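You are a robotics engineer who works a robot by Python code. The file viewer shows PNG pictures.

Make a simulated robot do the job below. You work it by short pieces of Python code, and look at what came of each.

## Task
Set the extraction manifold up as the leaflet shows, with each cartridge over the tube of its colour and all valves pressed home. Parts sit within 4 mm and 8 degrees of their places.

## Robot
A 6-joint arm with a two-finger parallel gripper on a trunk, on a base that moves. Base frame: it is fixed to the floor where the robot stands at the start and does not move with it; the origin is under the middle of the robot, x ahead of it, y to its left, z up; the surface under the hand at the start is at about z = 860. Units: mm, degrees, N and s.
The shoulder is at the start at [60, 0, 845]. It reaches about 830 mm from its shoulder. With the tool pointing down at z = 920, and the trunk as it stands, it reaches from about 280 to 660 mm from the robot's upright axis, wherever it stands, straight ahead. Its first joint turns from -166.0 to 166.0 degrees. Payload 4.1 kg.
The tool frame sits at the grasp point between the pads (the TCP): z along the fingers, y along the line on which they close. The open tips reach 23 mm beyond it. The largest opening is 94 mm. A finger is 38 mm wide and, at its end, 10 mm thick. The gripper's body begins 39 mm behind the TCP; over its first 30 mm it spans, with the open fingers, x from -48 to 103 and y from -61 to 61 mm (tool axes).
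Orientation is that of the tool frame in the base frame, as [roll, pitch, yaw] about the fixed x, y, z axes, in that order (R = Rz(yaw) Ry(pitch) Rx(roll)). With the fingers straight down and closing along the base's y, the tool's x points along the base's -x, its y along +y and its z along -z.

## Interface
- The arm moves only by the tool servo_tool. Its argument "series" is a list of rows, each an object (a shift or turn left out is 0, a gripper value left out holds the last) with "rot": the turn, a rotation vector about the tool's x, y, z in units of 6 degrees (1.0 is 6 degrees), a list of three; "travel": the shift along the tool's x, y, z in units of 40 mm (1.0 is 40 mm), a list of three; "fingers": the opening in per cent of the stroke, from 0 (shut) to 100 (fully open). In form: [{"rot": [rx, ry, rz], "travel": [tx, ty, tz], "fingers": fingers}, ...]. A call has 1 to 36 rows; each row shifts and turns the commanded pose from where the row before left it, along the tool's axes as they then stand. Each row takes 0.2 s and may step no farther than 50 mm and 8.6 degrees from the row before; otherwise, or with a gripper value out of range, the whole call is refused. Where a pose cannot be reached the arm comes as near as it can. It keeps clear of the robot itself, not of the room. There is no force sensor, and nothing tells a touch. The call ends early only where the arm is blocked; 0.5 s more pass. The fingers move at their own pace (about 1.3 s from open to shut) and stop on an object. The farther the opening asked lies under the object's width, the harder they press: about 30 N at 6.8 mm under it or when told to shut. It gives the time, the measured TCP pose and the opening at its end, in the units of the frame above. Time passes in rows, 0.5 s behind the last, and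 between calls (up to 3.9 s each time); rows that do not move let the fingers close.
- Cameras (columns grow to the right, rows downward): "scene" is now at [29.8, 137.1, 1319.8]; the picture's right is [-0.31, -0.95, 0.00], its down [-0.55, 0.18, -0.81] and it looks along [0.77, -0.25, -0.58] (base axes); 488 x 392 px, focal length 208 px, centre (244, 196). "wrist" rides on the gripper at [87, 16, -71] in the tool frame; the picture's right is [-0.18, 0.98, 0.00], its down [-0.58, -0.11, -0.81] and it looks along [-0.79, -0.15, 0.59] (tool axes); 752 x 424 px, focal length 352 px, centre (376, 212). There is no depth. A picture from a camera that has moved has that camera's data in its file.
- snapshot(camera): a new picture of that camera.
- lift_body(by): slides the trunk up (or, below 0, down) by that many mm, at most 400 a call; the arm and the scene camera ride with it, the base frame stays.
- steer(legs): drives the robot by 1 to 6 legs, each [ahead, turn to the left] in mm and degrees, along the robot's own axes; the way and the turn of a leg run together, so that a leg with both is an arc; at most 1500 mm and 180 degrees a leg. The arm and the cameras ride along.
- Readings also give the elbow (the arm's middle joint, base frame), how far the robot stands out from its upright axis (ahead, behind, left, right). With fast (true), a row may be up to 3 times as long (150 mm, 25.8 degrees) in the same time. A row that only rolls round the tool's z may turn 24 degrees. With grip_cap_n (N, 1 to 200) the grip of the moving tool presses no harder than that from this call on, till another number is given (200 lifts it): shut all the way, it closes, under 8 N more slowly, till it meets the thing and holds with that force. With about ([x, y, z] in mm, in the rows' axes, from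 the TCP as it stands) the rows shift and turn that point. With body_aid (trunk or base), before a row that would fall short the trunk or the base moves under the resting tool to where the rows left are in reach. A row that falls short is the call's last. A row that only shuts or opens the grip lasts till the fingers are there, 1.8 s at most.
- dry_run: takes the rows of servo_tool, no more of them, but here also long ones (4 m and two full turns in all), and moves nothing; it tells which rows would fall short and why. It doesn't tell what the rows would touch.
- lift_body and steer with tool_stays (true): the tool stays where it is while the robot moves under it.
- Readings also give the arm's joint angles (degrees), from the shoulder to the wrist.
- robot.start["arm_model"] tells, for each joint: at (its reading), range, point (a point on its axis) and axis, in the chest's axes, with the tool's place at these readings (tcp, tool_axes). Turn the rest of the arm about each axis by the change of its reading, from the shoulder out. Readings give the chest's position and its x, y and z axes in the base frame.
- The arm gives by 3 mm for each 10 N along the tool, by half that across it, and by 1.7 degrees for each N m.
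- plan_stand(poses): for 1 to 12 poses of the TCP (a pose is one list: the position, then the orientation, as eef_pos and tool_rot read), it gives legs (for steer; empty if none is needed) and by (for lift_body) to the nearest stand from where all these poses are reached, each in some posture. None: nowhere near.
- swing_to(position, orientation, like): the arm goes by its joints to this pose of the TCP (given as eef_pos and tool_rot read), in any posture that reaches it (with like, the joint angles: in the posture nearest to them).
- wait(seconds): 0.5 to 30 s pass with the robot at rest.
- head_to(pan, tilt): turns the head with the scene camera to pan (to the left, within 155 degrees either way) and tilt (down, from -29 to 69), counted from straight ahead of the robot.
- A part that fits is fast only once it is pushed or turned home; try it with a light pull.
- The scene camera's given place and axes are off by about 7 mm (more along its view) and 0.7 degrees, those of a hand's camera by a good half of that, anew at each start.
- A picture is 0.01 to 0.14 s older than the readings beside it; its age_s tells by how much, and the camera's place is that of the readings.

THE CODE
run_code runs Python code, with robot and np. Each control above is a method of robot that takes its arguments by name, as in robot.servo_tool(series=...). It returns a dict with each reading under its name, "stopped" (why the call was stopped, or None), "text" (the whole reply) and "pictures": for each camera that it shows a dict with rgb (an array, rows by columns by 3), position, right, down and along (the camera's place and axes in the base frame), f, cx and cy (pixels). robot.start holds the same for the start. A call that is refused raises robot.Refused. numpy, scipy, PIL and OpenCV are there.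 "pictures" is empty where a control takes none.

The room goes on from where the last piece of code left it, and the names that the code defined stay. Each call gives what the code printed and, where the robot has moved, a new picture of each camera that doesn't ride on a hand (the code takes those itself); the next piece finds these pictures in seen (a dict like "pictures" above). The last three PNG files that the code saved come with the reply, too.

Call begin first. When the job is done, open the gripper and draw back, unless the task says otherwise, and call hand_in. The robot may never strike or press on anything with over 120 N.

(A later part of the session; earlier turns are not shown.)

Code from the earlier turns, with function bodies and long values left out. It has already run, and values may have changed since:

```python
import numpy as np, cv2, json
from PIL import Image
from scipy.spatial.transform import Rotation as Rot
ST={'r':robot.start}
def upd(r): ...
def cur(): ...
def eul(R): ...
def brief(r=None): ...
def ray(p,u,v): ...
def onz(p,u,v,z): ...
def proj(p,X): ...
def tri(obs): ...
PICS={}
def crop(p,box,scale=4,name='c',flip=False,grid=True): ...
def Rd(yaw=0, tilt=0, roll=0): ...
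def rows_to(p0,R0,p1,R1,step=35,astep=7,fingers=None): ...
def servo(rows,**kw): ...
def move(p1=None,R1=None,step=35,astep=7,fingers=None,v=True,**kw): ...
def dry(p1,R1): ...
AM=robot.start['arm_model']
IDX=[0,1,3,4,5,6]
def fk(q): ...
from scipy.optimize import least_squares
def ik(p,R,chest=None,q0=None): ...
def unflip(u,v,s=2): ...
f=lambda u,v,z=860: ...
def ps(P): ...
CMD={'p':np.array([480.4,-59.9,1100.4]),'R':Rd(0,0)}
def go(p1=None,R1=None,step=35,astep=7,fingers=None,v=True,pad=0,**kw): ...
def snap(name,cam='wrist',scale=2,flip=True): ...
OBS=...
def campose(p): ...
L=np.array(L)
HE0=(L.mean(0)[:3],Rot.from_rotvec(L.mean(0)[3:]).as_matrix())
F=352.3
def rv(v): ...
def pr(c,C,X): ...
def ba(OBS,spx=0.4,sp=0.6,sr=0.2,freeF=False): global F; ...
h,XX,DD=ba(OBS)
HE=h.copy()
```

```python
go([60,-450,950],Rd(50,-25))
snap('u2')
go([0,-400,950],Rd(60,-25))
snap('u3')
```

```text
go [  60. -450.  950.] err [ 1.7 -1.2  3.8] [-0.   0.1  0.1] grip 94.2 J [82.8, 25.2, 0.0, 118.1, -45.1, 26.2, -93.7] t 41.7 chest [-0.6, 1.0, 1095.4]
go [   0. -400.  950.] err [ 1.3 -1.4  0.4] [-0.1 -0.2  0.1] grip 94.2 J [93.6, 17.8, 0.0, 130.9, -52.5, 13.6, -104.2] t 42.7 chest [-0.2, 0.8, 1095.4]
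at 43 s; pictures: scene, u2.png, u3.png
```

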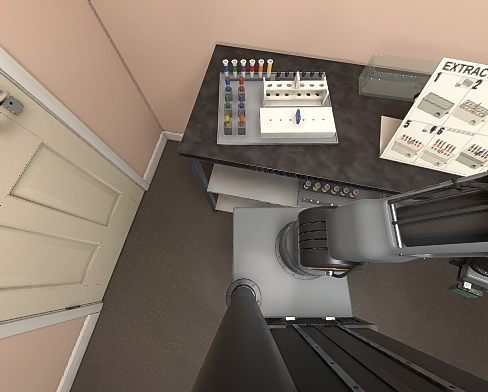

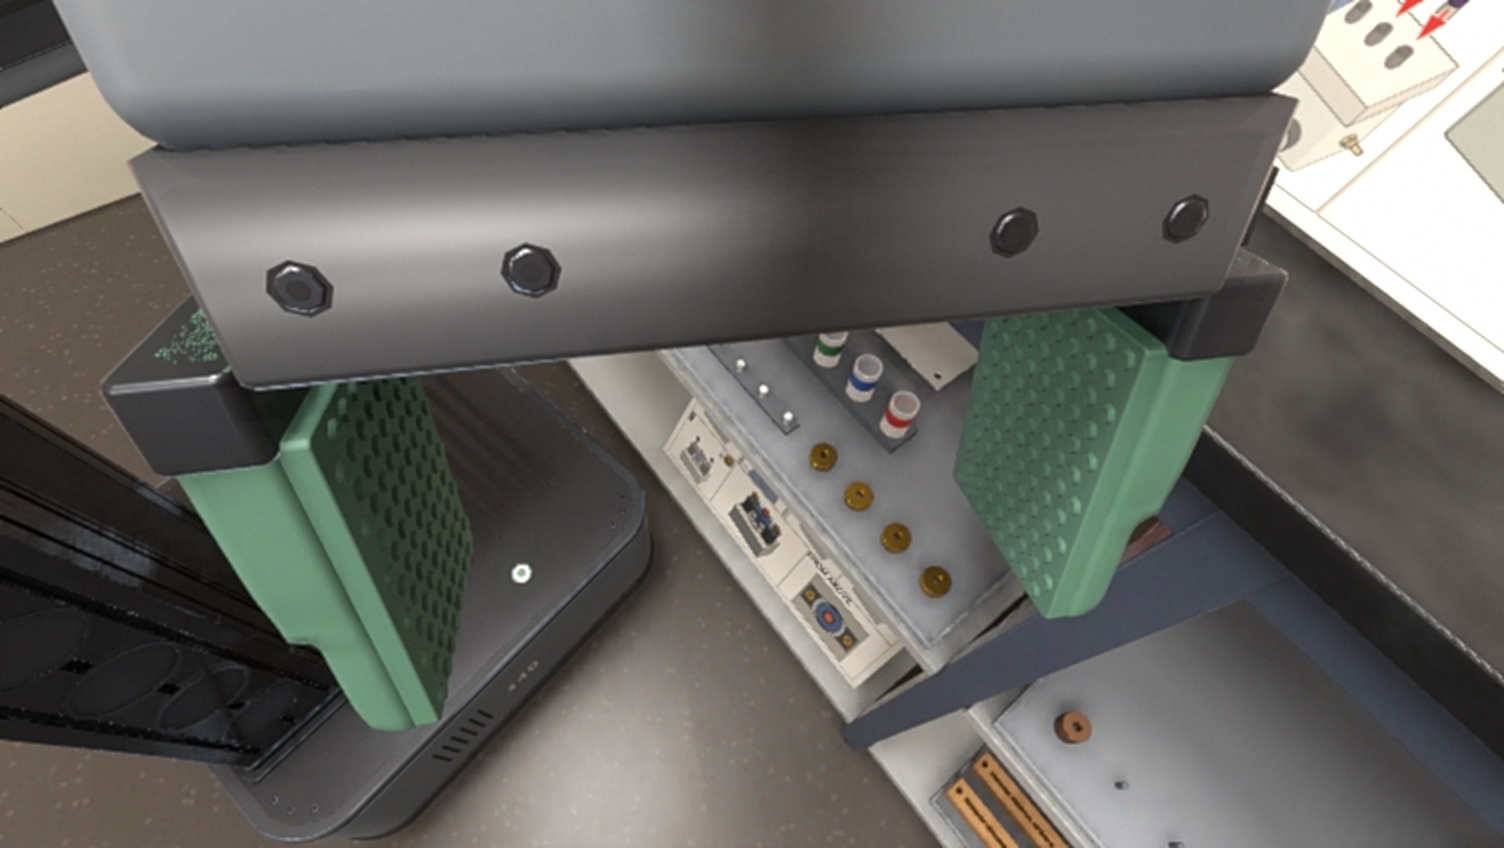

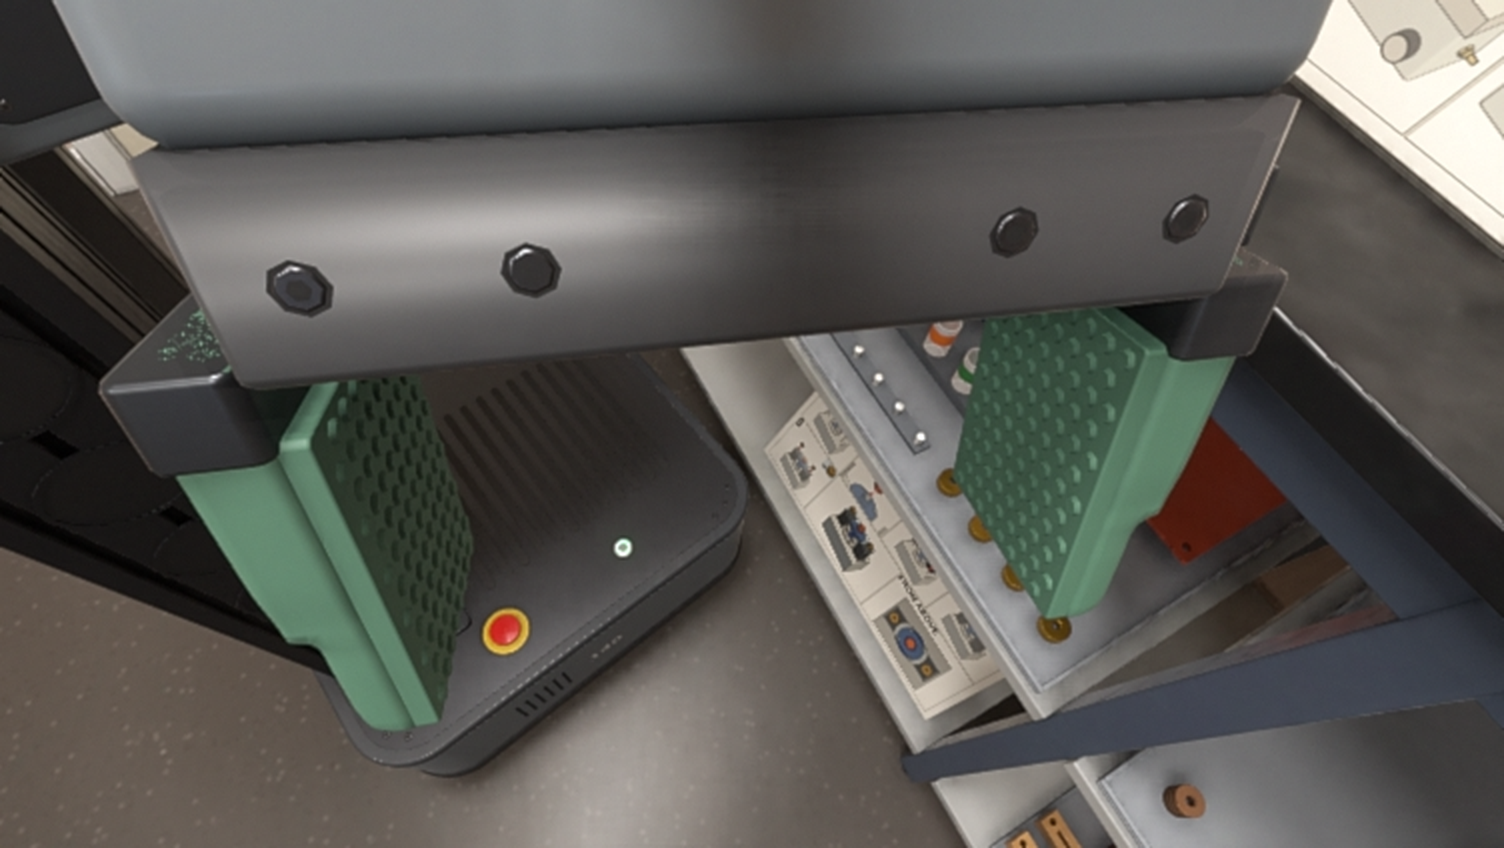

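```python
def cam(p):
    if isinstance(p,str): p=PICS[p]
    if 'fit' in p: return p['fit']
    c,C=campose(p); R=C@HE0[1].T
    return c+R@HE[:3], R@rv(HE[3:])@HE0[1]
def ray2(p,u,v):   # flipped 2x coordinates
    c,C=cam(p); U,V=unflip(u,v); d=C@np.array([(U-375.5)/F,(V-211.5)/F,1]); return c,d/np.linalg.norm(d)
def pr2(p,X):
    c,C=cam(p); uv=pr(c,C,X); return np.stack([(751.5-uv[...,0])*2,(423.5-uv[...,1])*2],-1)
def tri2(**obs):
    A=np.zeros((3,3));b=np.zeros(3)
    for k,uv in obs.items():
        c,d=ray2(k,*uv);M=np.eye(3)-np.outer(d,d);A+=M;b+=M@c
    X=np.linalg.solve(A,b)
    return X.round(1),[np.round(pr2(k,X)-uv,1).tolist() for k,uv in obs.items()]
def onz2(p,u,v,z):
    c,d=ray2(p,u,v); return c+d*(z-c[2])/d[2]
th=np.radians(-11.4); NV=np.array([np.cos(th),np.sin(th),0]); MV=np.array([-np.sin(th),np.cos(th),0])
def nm(X): return np.array([X@NV,X@MV,X[2]]).round(1)
for lab,o in [('low shelf corner',dict(u1=(883,792),u2=(848,722),u3=(914,753))),('mid shelf corner',dict(u1=(946,725),u2=(929,674),u3=(1036,720))),('tray corner',dict(u1=(945,698),u2=(929,646),u3=(1040,691))),('leaflet2',dict(u1=(881,767),u2=(857,686),u3=(926,718))),('leaflet2b',dict(u1=(697,550),u2=(664,450),u3=(764,451))),('led',dict(u1=(576,657),u2=(521,573),u3=(623,547)))]:
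    X,e=tri2(**o); print(lab,X,nm(X),e)
print('leg',nm(onz2('u1',872,822,0)),nm(onz2('u2',842,738,0)),nm(onz2('u3',901,765,0)))
z=tri2(u1=(883,792),u2=(848,722),u3=(914,753))[0][2]
print('shelf edge',[nm(onz2('u1',*uv,z)) for uv in [(536,380),(700,575),(883,792),(925,845)]])
print('table edge',[nm(onz2(k,*uv,858)) for k,uv in [('u1',(915,328)),('u1',(1160,512)),('u1',(1500,775)),('u2',(1207,425)),('u2',(1500,683)),('u3',(1278,310)),('u3',(1500,530))]])
go([0,-430,1100],Rd(30,0))
go([250,-250,1180],Rd(0,0))
go([400,0,1150],Rd(0,0))
print(ST['r']['text'])
```

```text
low shelf corner [ 211.4 -552.3  165.1] [ 316.4 -499.6  165.1] [[-5.3, 3.1], [1.4, 0.6], [5.0, -2.7]]
mid shelf corner [ 223.4 -558.5  451.3] [ 329.4 -503.3  451.3] [[0.3, -1.7], [1.6, 2.6], [-2.1, -1.1]]
tray corner [ 238.4 -544.3  463.9] [ 341.3 -486.4  463.9] [[-0.3, -1.1], [1.7, 2.0], [-1.4, -1.0]]
leaflet2 [ 268.  -540.2   88.3] [ 369.5 -476.6   88.3] [[1.4, -0.4], [-0.7, 1.6], [-0.6, -1.3]]
leaflet2b [ 346.8 -117.9   93.5] [363.3 -47.   93.5] [[0.2, -1.1], [0.5, 1.7], [-0.7, -0.6]]
led [  72.8 -161.   236.8] [ 103.2 -143.4  236.8] [[0.4, -1.3], [0.9, 1.2], [-1.3, -0.1]]
leg [ 332.8 -515.6    0. ] [ 332.3 -514.6    0. ] [ 332.5 -515.4    0. ]
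shelf edge [array([310.2, 383.2, 165.1]), array([ 318. , -118. ,  165.1]), array([ 324.4, -501.3,  165.1]), array([ 323. , -574.4,  165.1])]
table edge [array([ 311.9, -352.2,  858. ]), array([ 314. , -513.3,  858. ]), array([ 312.6, -661.7,  858. ]), array([ 317. , -476.8,  858. ]), array([ 314.3, -577.7,  858. ]), array([ 316.6, -387.9,  858. ]), array([ 313.3, -482.4,  858. ])]
go [   0. -430. 1100.] err [ 1.4 -1.3  0.7] [ 0.1 -0.2 -0.1] grip 94.2 J [97.8, 14.8, 0.0, 100.2, 0.1, 65.2, -127.7] t 44.3 chest [-0.3, 0.9, 1095.3]
go [ 250. -250. 1180.] err [ 0.4  1.3 -2.1] [-0.2 -0.1 -0. ] grip 94.2 J [52.6, -10.8, 0.0, 115.8, -0.1, 74.8, -52.6] t 46.8 chest [-0.4, 0.8, 1095.4]
go [ 400.    0. 1150.] err [1.1 1.3 1.9] [-0.2 -0.2  0.1] grip 94.2 J [-0.3, -4.6, 0.0, 114.4, -0.2, 70.1, 0.2] t 49.2 chest [-0.2, 1.1, 1095.4]
t: 49.2
eef_pos: [401.1, 1.3, 1151.9]
tool_rot: [-179.8, 0.2, -179.9]
grip_width: 94.2
joint angles: [-0.3, -4.6, 0.0, 114.4, -0.2, 70.1, 0.2]
elbow: [71.6, 2.1, 1407.8]
joints allow a turn about the tool's z of: [170.0, -170.0]
trunk travel left (down, up): [-525.0, 65.0]
robot x, y, heading: [-1.7, 0.6, 0.1]
stands out: [449.0, 255.0, 276.0, 268.0]
chest position: [-0.2, 1.1, 1095.4]
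chest axes: [[1.0, 0.0, -0.0001], [0.0, 1.0, -0.0002], [0.0001, 0.0002, 1.0]]
head pan, tilt: [-0.1, 68.8]
at 49 s; pictures: scene
```

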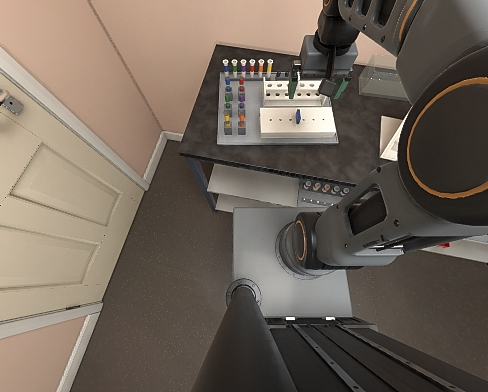

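```python
for k,uvs in [('u2',[(510,370),(600,445),(640,490),(645,520),(625,555),(520,660),(400,780),(345,828),(300,838),(255,820)]),('u1',[(445,460),(470,442),(500,436),(530,452),(600,510),(670,570),(683,595),(670,625),(560,730)])]:
    print(k,[ (onz2(k,*uv,236)[:2].round().tolist(), round(np.linalg.norm(onz2(k,*uv,236)[:2]))) for uv in uvs])
print([onz2('u2',*uv,30).round() for uv in [(652,550),(635,590),(500,730),(400,825)]])
r=upd(robot.lift_body(by=60,tool_stays=True)); brief()
CMD['p'],CMD['R']=cur()
print(ik([600,-200,1080],Rd(-45,0)))
go([500,-100,1120],Rd(-30,0))
go([600,-200,1080],Rd(-45,0),pad=1); snap('t1')
print(ik([640,-230,1040],Rd(-70,0)))
go([640,-230,1040],Rd(-70,0),pad=1); snap('t2')
```

```text
u2 [([247.0, 66.0], 256), ([250.0, -104.0], 271), ([239.0, -186.0], 303), ([215.0, -219.0], 307), ([168.0, -232.0], 287), ([8.0, -233.0], 233), ([-146.0, -233.0], 275), ([-205.0, -228.0], 307), ([-237.0, -203.0], 312), ([-256.0, -158.0], 301)]
u1 [([146.0, 225.0], 268), ([193.0, 226.0], 297), ([231.0, 201.0], 307), ([243.0, 141.0], 281), ([243.0, -20.0], 243), ([240.0, -166.0], 292), ([225.0, -206.0], 305), ([182.0, -223.0], 287), ([-1.0, -215.0], 215)]
[array([ 237., -194.,   30.]), array([ 177., -219.,   30.]), array([ -70., -219.,   30.]), array([-218., -212.,   30.])]
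t 50.8 pos [400.6, -0.4, 1150.9] rot [-179.9, 0.1, -179.9] grip 94.2 J [-0.1, -0.9, 0.0, 121.2, -0.1, 59.5, 0.0] stop None trunk [-585.0, 5.0]
(array([20.3, 45.6, 65.8,  0. , 68.6, 24.7]), np.float64(0.0))
go [ 500. -100. 1120.] err [ 0.  -0.4 -0.2] [ 0.3  0.1 -0.3] grip 94.2 J [12.9, 20.2, 0.0, 99.6, 0.2, 60.5, 17.2] t 52.2 chest [-0.0, -0.8, 1153.8]
go [ 600. -200. 1080.] err [-0.2 -2.5  1.1] [-0.1  0.3  0. ] grip 94.2 J [20.5, 45.8, 0.0, 65.2, -0.2, 69.2, 24.6] t 53.8 chest [0.6, -1.1, 1153.8]
(array([21.6, 60.4, 45.8, -0. , 73.8, 48.4]), np.float64(0.0))
go [ 640. -230. 1040.] err [-0.5 -1.1 -0.1] [0.1 0.1 0.2] grip 94.2 J [21.7, 60.8, 0.0, 45.1, 0.1, 74.2, 48.1] t 55.2 chest [0.4, -1.0, 1153.8]
at 55 s; pictures: scene, t1.png, t2.png
```

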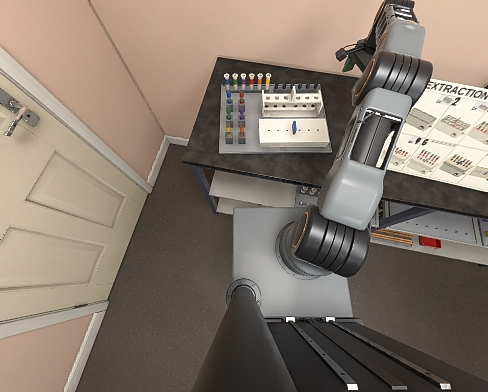

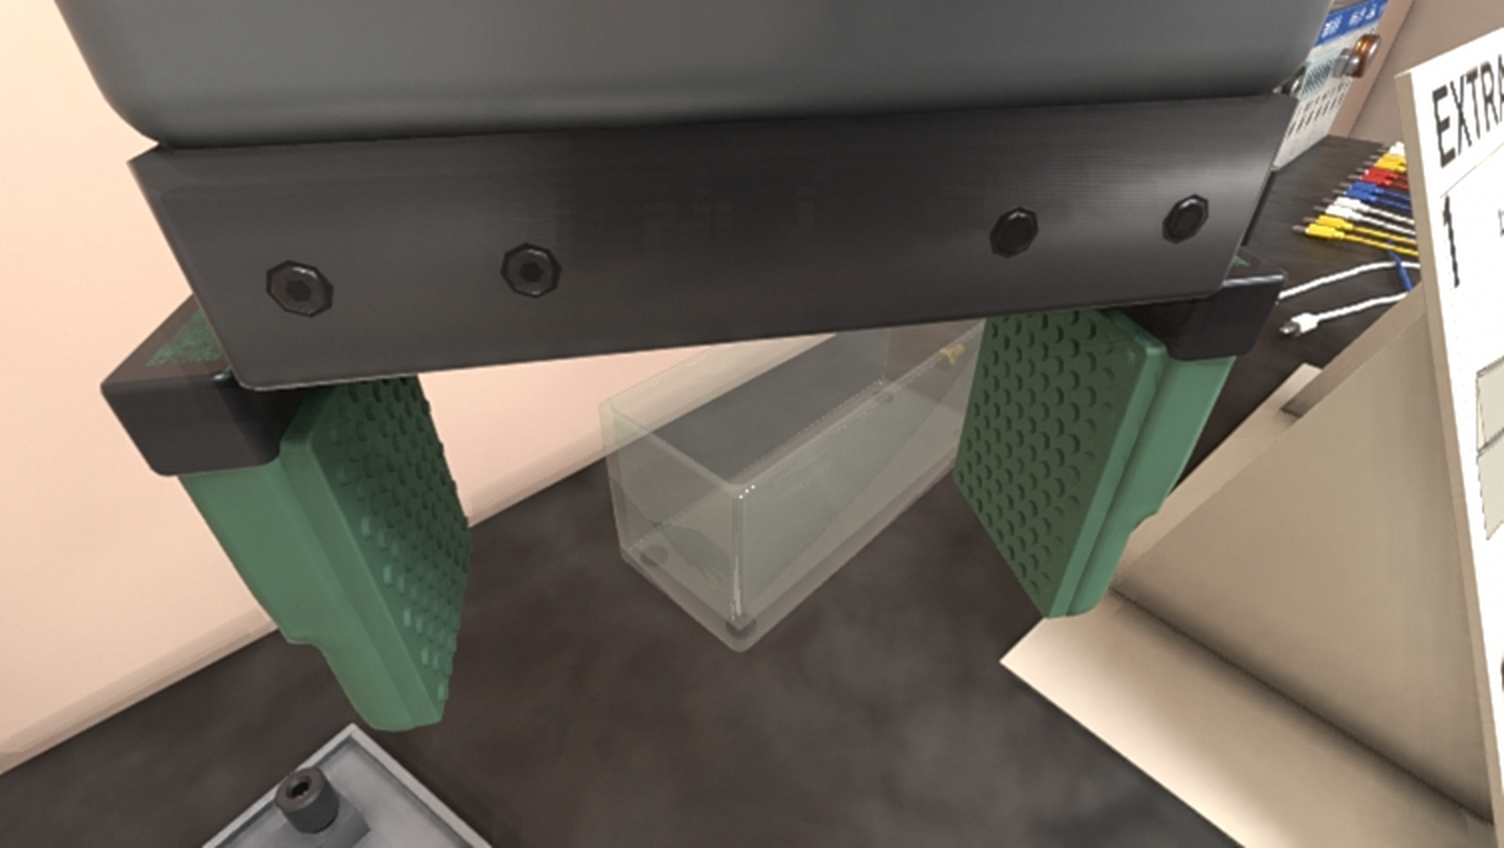

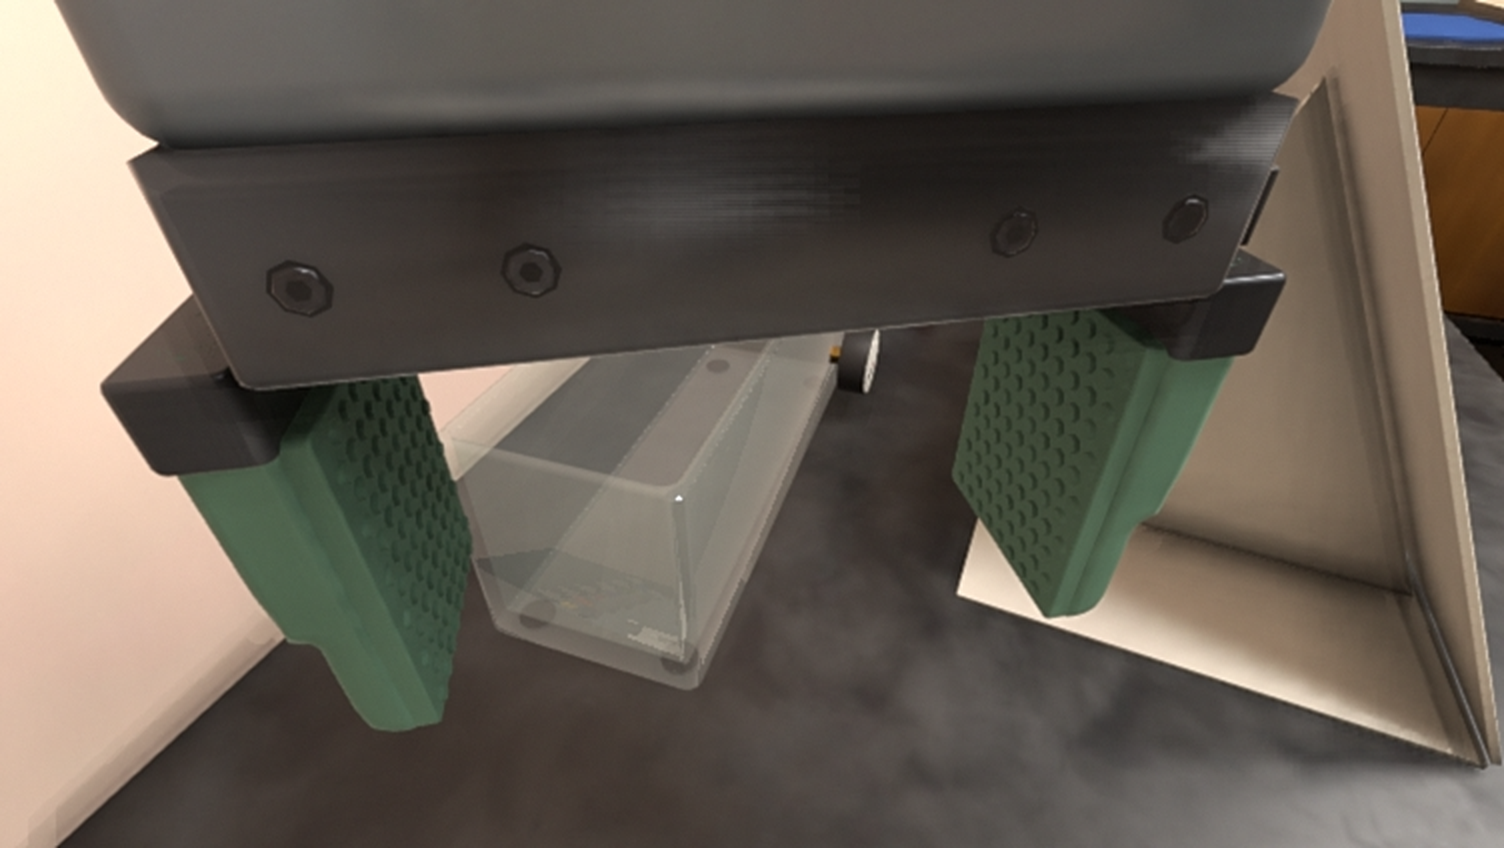

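```python
for lab,o in [('foot FL',dict(t1=(740,628),t2=(679,660),a2=(687,655))),('foot BL',dict(t1=(653,555),t2=(537,612),a2=(652,589))),('foot BR',dict(t1=(884,397),t2=(717,366),a2=(866,492),b1=(1353,434))),
 ('top FL',dict(t1=(740,497),t2=(679,498),a2=(671,570))),('top BL',dict(t1=(599,404),a2=(611,490),a1=(934,378))),('bot FL',dict(t1=(740,652),t2=(695,689),a2=(680,672))),('top BR',dict(a2=(882,388),b1=(1440,295),a1=(1233,377))),
 ('leaflet top',dict(t1=(1410,72),a1=(1299,347))),('leafbase',dict(t1=(1000,661),t2=(957,594),a2=(857,721))),('V6',dict(t1=(300,790),b1=(803,421),a1=(728,468)))]:
    X,e=tri2(**o); print(lab,X,nm(X),e)
```

```text
foot FL [ 681.3 -316.   858.3] [ 730.3 -175.1  858.3] [[-1.8, -2.8], [1.1, 0.6], [0.6, 1.6]]
foot BL [ 753.7 -334.   851.8] [ 804.8 -178.4  851.8] [[0.9, -2.5], [-1.2, 0.8], [-0.1, 1.6]]
foot BR [ 713.2 -545.   858.4] [ 806.9 -393.3  858.4] [[-2.6, -0.9], [0.6, 0.2], [1.2, 1.8], [1.0, -1.1]]
top FL [ 672.2 -304.6  961. ] [ 719.1 -165.7  961. ] [[-2.3, -4.4], [-0.3, -1.0], [0.9, 3.7]]
top BL [ 761.5 -316.7  962.4] [ 809.1 -159.9  962.4] [[-1.0, 0.2], [0.3, 1.0], [0.8, -0.8]]
bot FL [ 671.4 -302.5  861.3] [ 717.9 -163.8  861.3] [[-1.3, -2.5], [0.6, -0.4], [0.3, 1.9]]
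top BR [ 724.4 -562.3  959.8] [ 821.3 -408.   959.8] [[-0.3, 1.3], [-1.3, 0.5], [1.8, -1.6]]
leaflet top [ 524.5 -355.5 1122.5] [ 584.4 -244.8 1122.5] [[-0.2, -1.0], [-0.0, 0.5]]
leafbase [ 566.  -368.7  860.7] [ 627.7 -249.6  860.7] [[-2.1, -1.7], [1.1, -0.3], [0.5, 1.2]]
V6 [ 745.6 -143.6  905. ] [759.3   6.6 905. ] [[-3.0, 0.4], [1.1, 0.4], [0.1, 0.2]]
at 55 s; pictures: none, as the robot has not moved
```

```python
go([560,-150,1120],Rd(-45,0))
go([370,0,1200],Rd(0,0))
ims=[]
for pan in (90,150,-150,-90):
    upd(robot.head_to(pan=pan,tilt=50)); ims.append(robot.snapshot(camera='scene')['pictures']['scene']['rgb'])
Image.fromarray(np.vstack([np.hstack(ims[:2]),np.hstack(ims[2:])])).save('round.png')
upd(robot.head_to(pan=-10,tilt=50))
print(ST['r']['text'])
```

```text
go [ 560. -150. 1120.] err [-1.5  0.7 -0.1] [-0.1  0.1 -0.1] grip 94.2 J [16.7, 32.3, 0.0, 81.4, 0.0, 66.4, 28.4] t 56.5 chest [0.6, -1.1, 1153.8]
go [ 370.    0. 1200.] err [1.  1.  0.6] [0.1 0.2 0.1] grip 94.2 J [-0.1, -9.6, 0.0, 121.3, 0.1, 68.5, 0.0] t 58.6 chest [0.7, -1.0, 1153.8]
t: 70.4
eef_pos: [370.9, 1.2, 1201.0]
tool_rot: [179.8, -0.3, 180.0]
grip_width: 94.2
joint angles: [0.0, -9.5, 0.0, 121.1, 0.2, 68.7, 0.0]
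elbow: [45.2, 1.1, 1467.4]
trunk travel left (down, up): [-585.0, 5.0]
robot x, y, heading: [-1.7, 0.6, 0.1]
stands out: [418.0, 255.0, 276.0, 268.0]
chest position: [0.3, -0.8, 1153.8]
chest axes: [[1.0, 0.0, 0.0], [0.0, 1.0, -0.0001], [0.0, 0.0001, 1.0]]
head pan, tilt: [-10.0, 50.0]
at 70 s; pictures: scene, round.png
```

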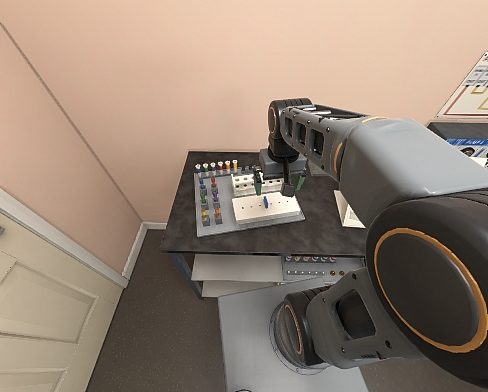

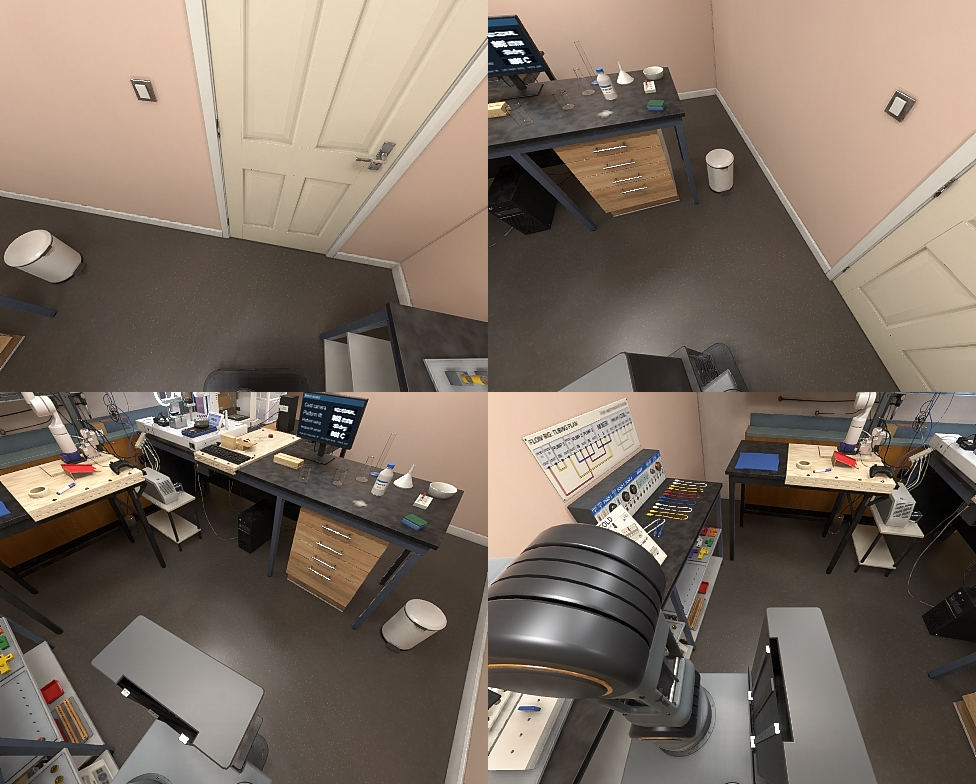

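```python
TH=-11.4
def base():
    x,y,hd=ST['r']['robot x, y, heading']; return np.array([x,y,0])@NV,np.array([x,y,0])@MV,hd
def W(n,m,z): return NV*n+MV*m+np.array([0,0,z])
def steer(legs,**kw):
    r=upd(robot.steer(legs=[[float(a),float(b)] for a,b in legs],**kw))
    CMD['p'],CMD['R']=cur()
    print('steer',np.round(legs,1).tolist(),'->',np.round(base(),1),'t',r['t'],'stop',r['stopped'])
    if r['stopped']: print(r['text']); raise RuntimeError('bump')
    return r
def drive(m0,n0=55,nback=-30):
    n,m,hd=base()
    legs=[]
    if n>nback+5:
        d=(nback-n)/np.cos(np.radians(hd-TH)); legs.append([d,0]); m+=d*np.sin(np.radians(hd-TH))
    legs+=[[0,TH+90-hd],[m0-m,0],[0,-90]]
    steer(legs)
    n,m,hd=base()
    if abs(hd-TH)>1.0: steer([[0,TH-hd]])
    n,m,hd=base()
    if n0-n>3: steer([[n0-n,0]])
drive(-286,n0=20)
print(ST['r']['text'])
```

```text
steer [[-28.8, 0.0], [0.0, 78.5], [-280.5, 0.0], [0.0, -90.0]] -> [ -30.  -283.6  -11.6] t 79.8 stop None
steer [[50.0, 0.0]] -> [  12.3 -290.   -11.6] t 80.8 stop None
t: 80.8
eef_pos: [321.0, -358.8, 1200.2]
tool_rot: [179.8, -0.2, 168.3]
grip_width: 94.2
joint angles: [0.0, -9.6, 0.0, 121.2, 0.2, 68.6, -0.1]
elbow: [4.1, -295.6, 1468.4]
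trunk travel left (down, up): [-584.0, 6.0]
robot x, y, heading: [-45.3, -286.7, -11.6]
stands out: [416.0, 255.0, 276.0, 268.0]
chest position: [-40.0, -284.5, 1154.2]
chest axes: [[0.9795, -0.2015, 0.0012], [0.2015, 0.9795, -0.0001], [-0.0011, 0.0003, 1.0]]
head pan, tilt: [-10.0, 50.0]
at 81 s; pictures: scene
```

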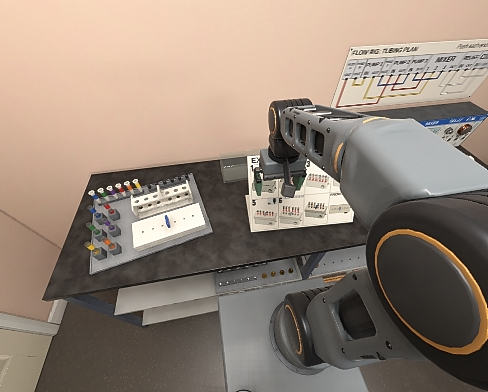

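```python
def base():
    r=ST['r']; c=np.array(r['chest position']); a=r['chest axes'][0]
    return c@NV,c@MV,np.degrees(np.arctan2(a[1],a[0]))
print(base())
upd(robot.head_to(pan=60,tilt=69))
p=snap('s4','scene',3)
```

```text
(np.float64(17.02266635299252), np.float64(-286.79344279504494), np.float64(-11.624556067165045))
at 83 s; pictures: scene, s4.png
```

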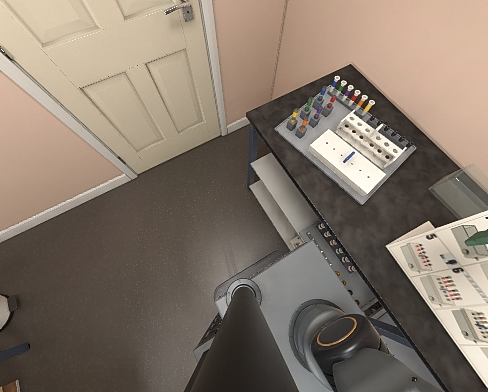

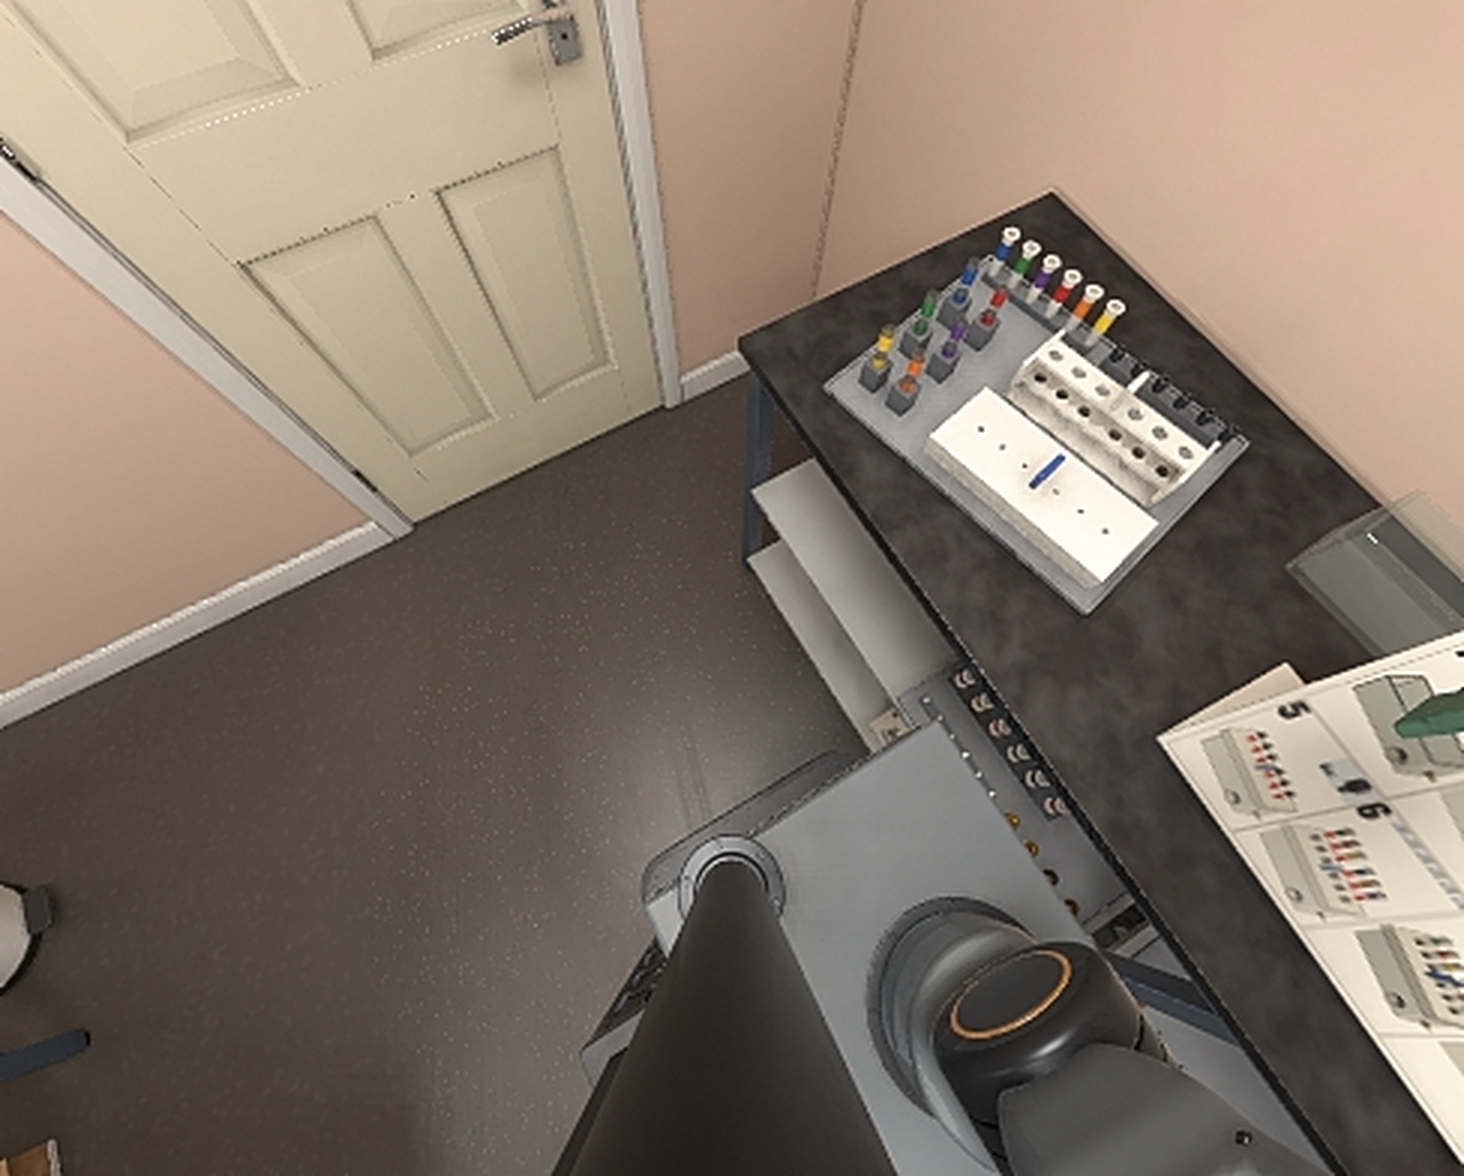

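```python
p=PICS['s4']; f=lambda u,v,z: nm(onz(p,u/3,v/3,z))
print('low',f(748,560,85),f(870,752,85),'mid',f(751,490,451),f(900,715,451),'top',f(739,340,858),f(1000,710,858),'base',f(845,756,236), 'platform',f(940,722,994))
print('low edge from wrist',[nm(onz2('u1',*uv,85)) for uv in [(536,380),(700,575),(883,792),(925,845)]],[nm(onz2('u3',*uv,85)) for uv in [(682,348),(914,753)]])
steer([[55-base()[0],0]])
upd(robot.head_to(pan=0,tilt=45))
print(ik(W(700,-130,1080),Rd(TH-60,0)))
```

```text
low [357.3 479.1  85. ] [352.7 -85.7  85. ] mid [353.7 478.  451. ] [347.6 -55.6 451. ] top [336.8 506.8 858. ] [ 321.9 -114.4  858. ] base [266.  -64.4 236. ] platform [203.7 -86.5 994. ]
low edge from wrist [array([332.9, 457.5,  85. ]), array([341.3, -84.8,  85. ]), array([ 348.2, -499.6,   85. ]), array([ 346.8, -578.7,   85. ])] [array([335.3, 182.3,  85. ]), array([ 332.5, -505.2,   85. ])]
steer [[37.0, 0.0]] -> [  52.2 -287.4  -11.6] t 83.5 stop None
(array([-15.2,  53.3,  52.1,   0. ,  74.6,  75. ]), np.float64(0.0))
at 85 s; pictures: scene
```

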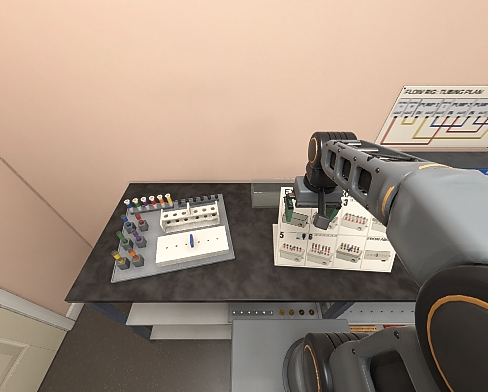

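```python
LEAF=np.array([W(586,-245,1124),W(564,-668,1124)])
def joints_pts(q):
    r=ST['r']; c=np.array(r['chest position']);C=np.array(r['chest axes']).T
    T=np.eye(4);pts={}
    for i in IDX:
        a=np.array(AM['axis'][i]);a=a/np.linalg.norm(a);pt=np.array(AM['point'][i])
        pts[i]=c+C@(T[:3,:3]@pt+T[:3,3])
        R=Rot.from_rotvec(a*np.radians(q[i]-AM['at'][i])).as_matrix()
        M=np.eye(4);M[:3,:3]=R;M[:3,3]=pt-R@pt;T=T@M
    return pts
def clear(p,R):
    x,e=ik(p,R); q=np.zeros(7);q[IDX]=x; P=joints_pts(q)
    Lp=LEAF[0]+np.linspace(0,1,85)[:,None]*(LEAF[1]-LEAF[0])
    def d(a,b):
        S=a+np.linspace(0,1,60)[:,None]*(b-a); return np.linalg.norm(S[:,None]-Lp[None],axis=2).min().round()
    return dict(q=x.tolist(),ikerr=e,fore=d(P[4],P[5]),hand=d(P[5],np.array(p)))
RL=Rd(TH-90,0)
for pos in [(560,-110,1200),(720,-130,1080),(720,-230,1060),(720,-286,955),(682,-286,955),(729,-382,962),(729,-190,962),(729,-382,1085)]:
    print(pos,clear(W(*pos),RL))
go(W(520,-110,1200),Rd(TH-45,0))
go(W(720,-110,1090),RL,pad=1); snap('t3')
go(W(720,-200,1080),RL,pad=1); snap('t4')
snap('s5','scene',3)
```

```text
(560, -110, 1200) {'q': [-21.9, 20.9, 84.7, 0.0, 74.4, 111.7], 'ikerr': np.float64(0.0), 'fore': np.float64(288.0), 'hand': np.float64(157.0)}
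(720, -130, 1080) {'q': [-14.8, 59.6, 40.5, 0.0, 79.8, 104.5], 'ikerr': np.float64(0.0), 'fore': np.float64(177.0), 'hand': np.float64(177.0)}
(720, -230, 1060) {'q': [-5.6, 54.9, 52.7, 0.0, 72.4, 95.4], 'ikerr': np.float64(0.0), 'fore': np.float64(148.0), 'hand': np.float64(135.0)}
(720, -286, 955) {'q': [-0.3, 62.7, 56.6, 0.0, 60.7, 90.1], 'ikerr': np.float64(0.0), 'fore': np.float64(74.0), 'hand': np.float64(136.0)}
(682, -286, 955) {'q': [-0.3, 54.8, 71.9, 0.0, 53.2, 90.1], 'ikerr': np.float64(0.0), 'fore': np.float64(65.0), 'hand': np.float64(98.0)}
(729, -382, 962) {'q': [8.6, 66.4, 48.2, 0.0, 65.4, 81.2], 'ikerr': np.float64(0.0), 'fore': np.float64(76.0), 'hand': np.float64(150.0)}
(729, -190, 962) {'q': [-9.2, 66.5, 48.0, 0.0, 65.5, 99.0], 'ikerr': np.float64(0.0), 'fore': np.float64(82.0), 'hand': np.float64(153.0)}
(729, -382, 1085) {'q': [8.6, 58.1, 42.6, 0.0, 79.4, 81.2], 'ikerr': np.float64(0.0), 'fore': np.float64(163.0), 'hand': np.float64(150.0)}
go [ 488.  -210.6 1200. ] err [-0.2 -0.4 -1.7] [-0.2  0.1 -0.2] grip 94.2 J [-23.9, 14.7, 0.0, 93.5, 0.0, 72.0, 68.8] t 87.1 chest [-3.6, -292.1, 1154.2]
go [ 684.1 -250.1 1090. ] err [ 0.2 -0.8 -2.4] [-0.2  0.1  0.2] grip 94.2 J [-16.5, 62.7, 0.0, 33.5, -0.2, 83.9, 106.3] t 88.9 chest [-3.8, -292.2, 1155.2]
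go [ 666.3 -338.4 1080. ] err [-0.3 -0.  -0.1] [-0.2  0.   0.3] grip 94.2 J [-8.5, 55.2, 0.0, 49.0, -0.2, 75.7, 98.1] t 90.1 chest [-3.9, -292.5, 1152.9]
at 90 s; pictures: scene, t3.png, t4.png, s5.png
```

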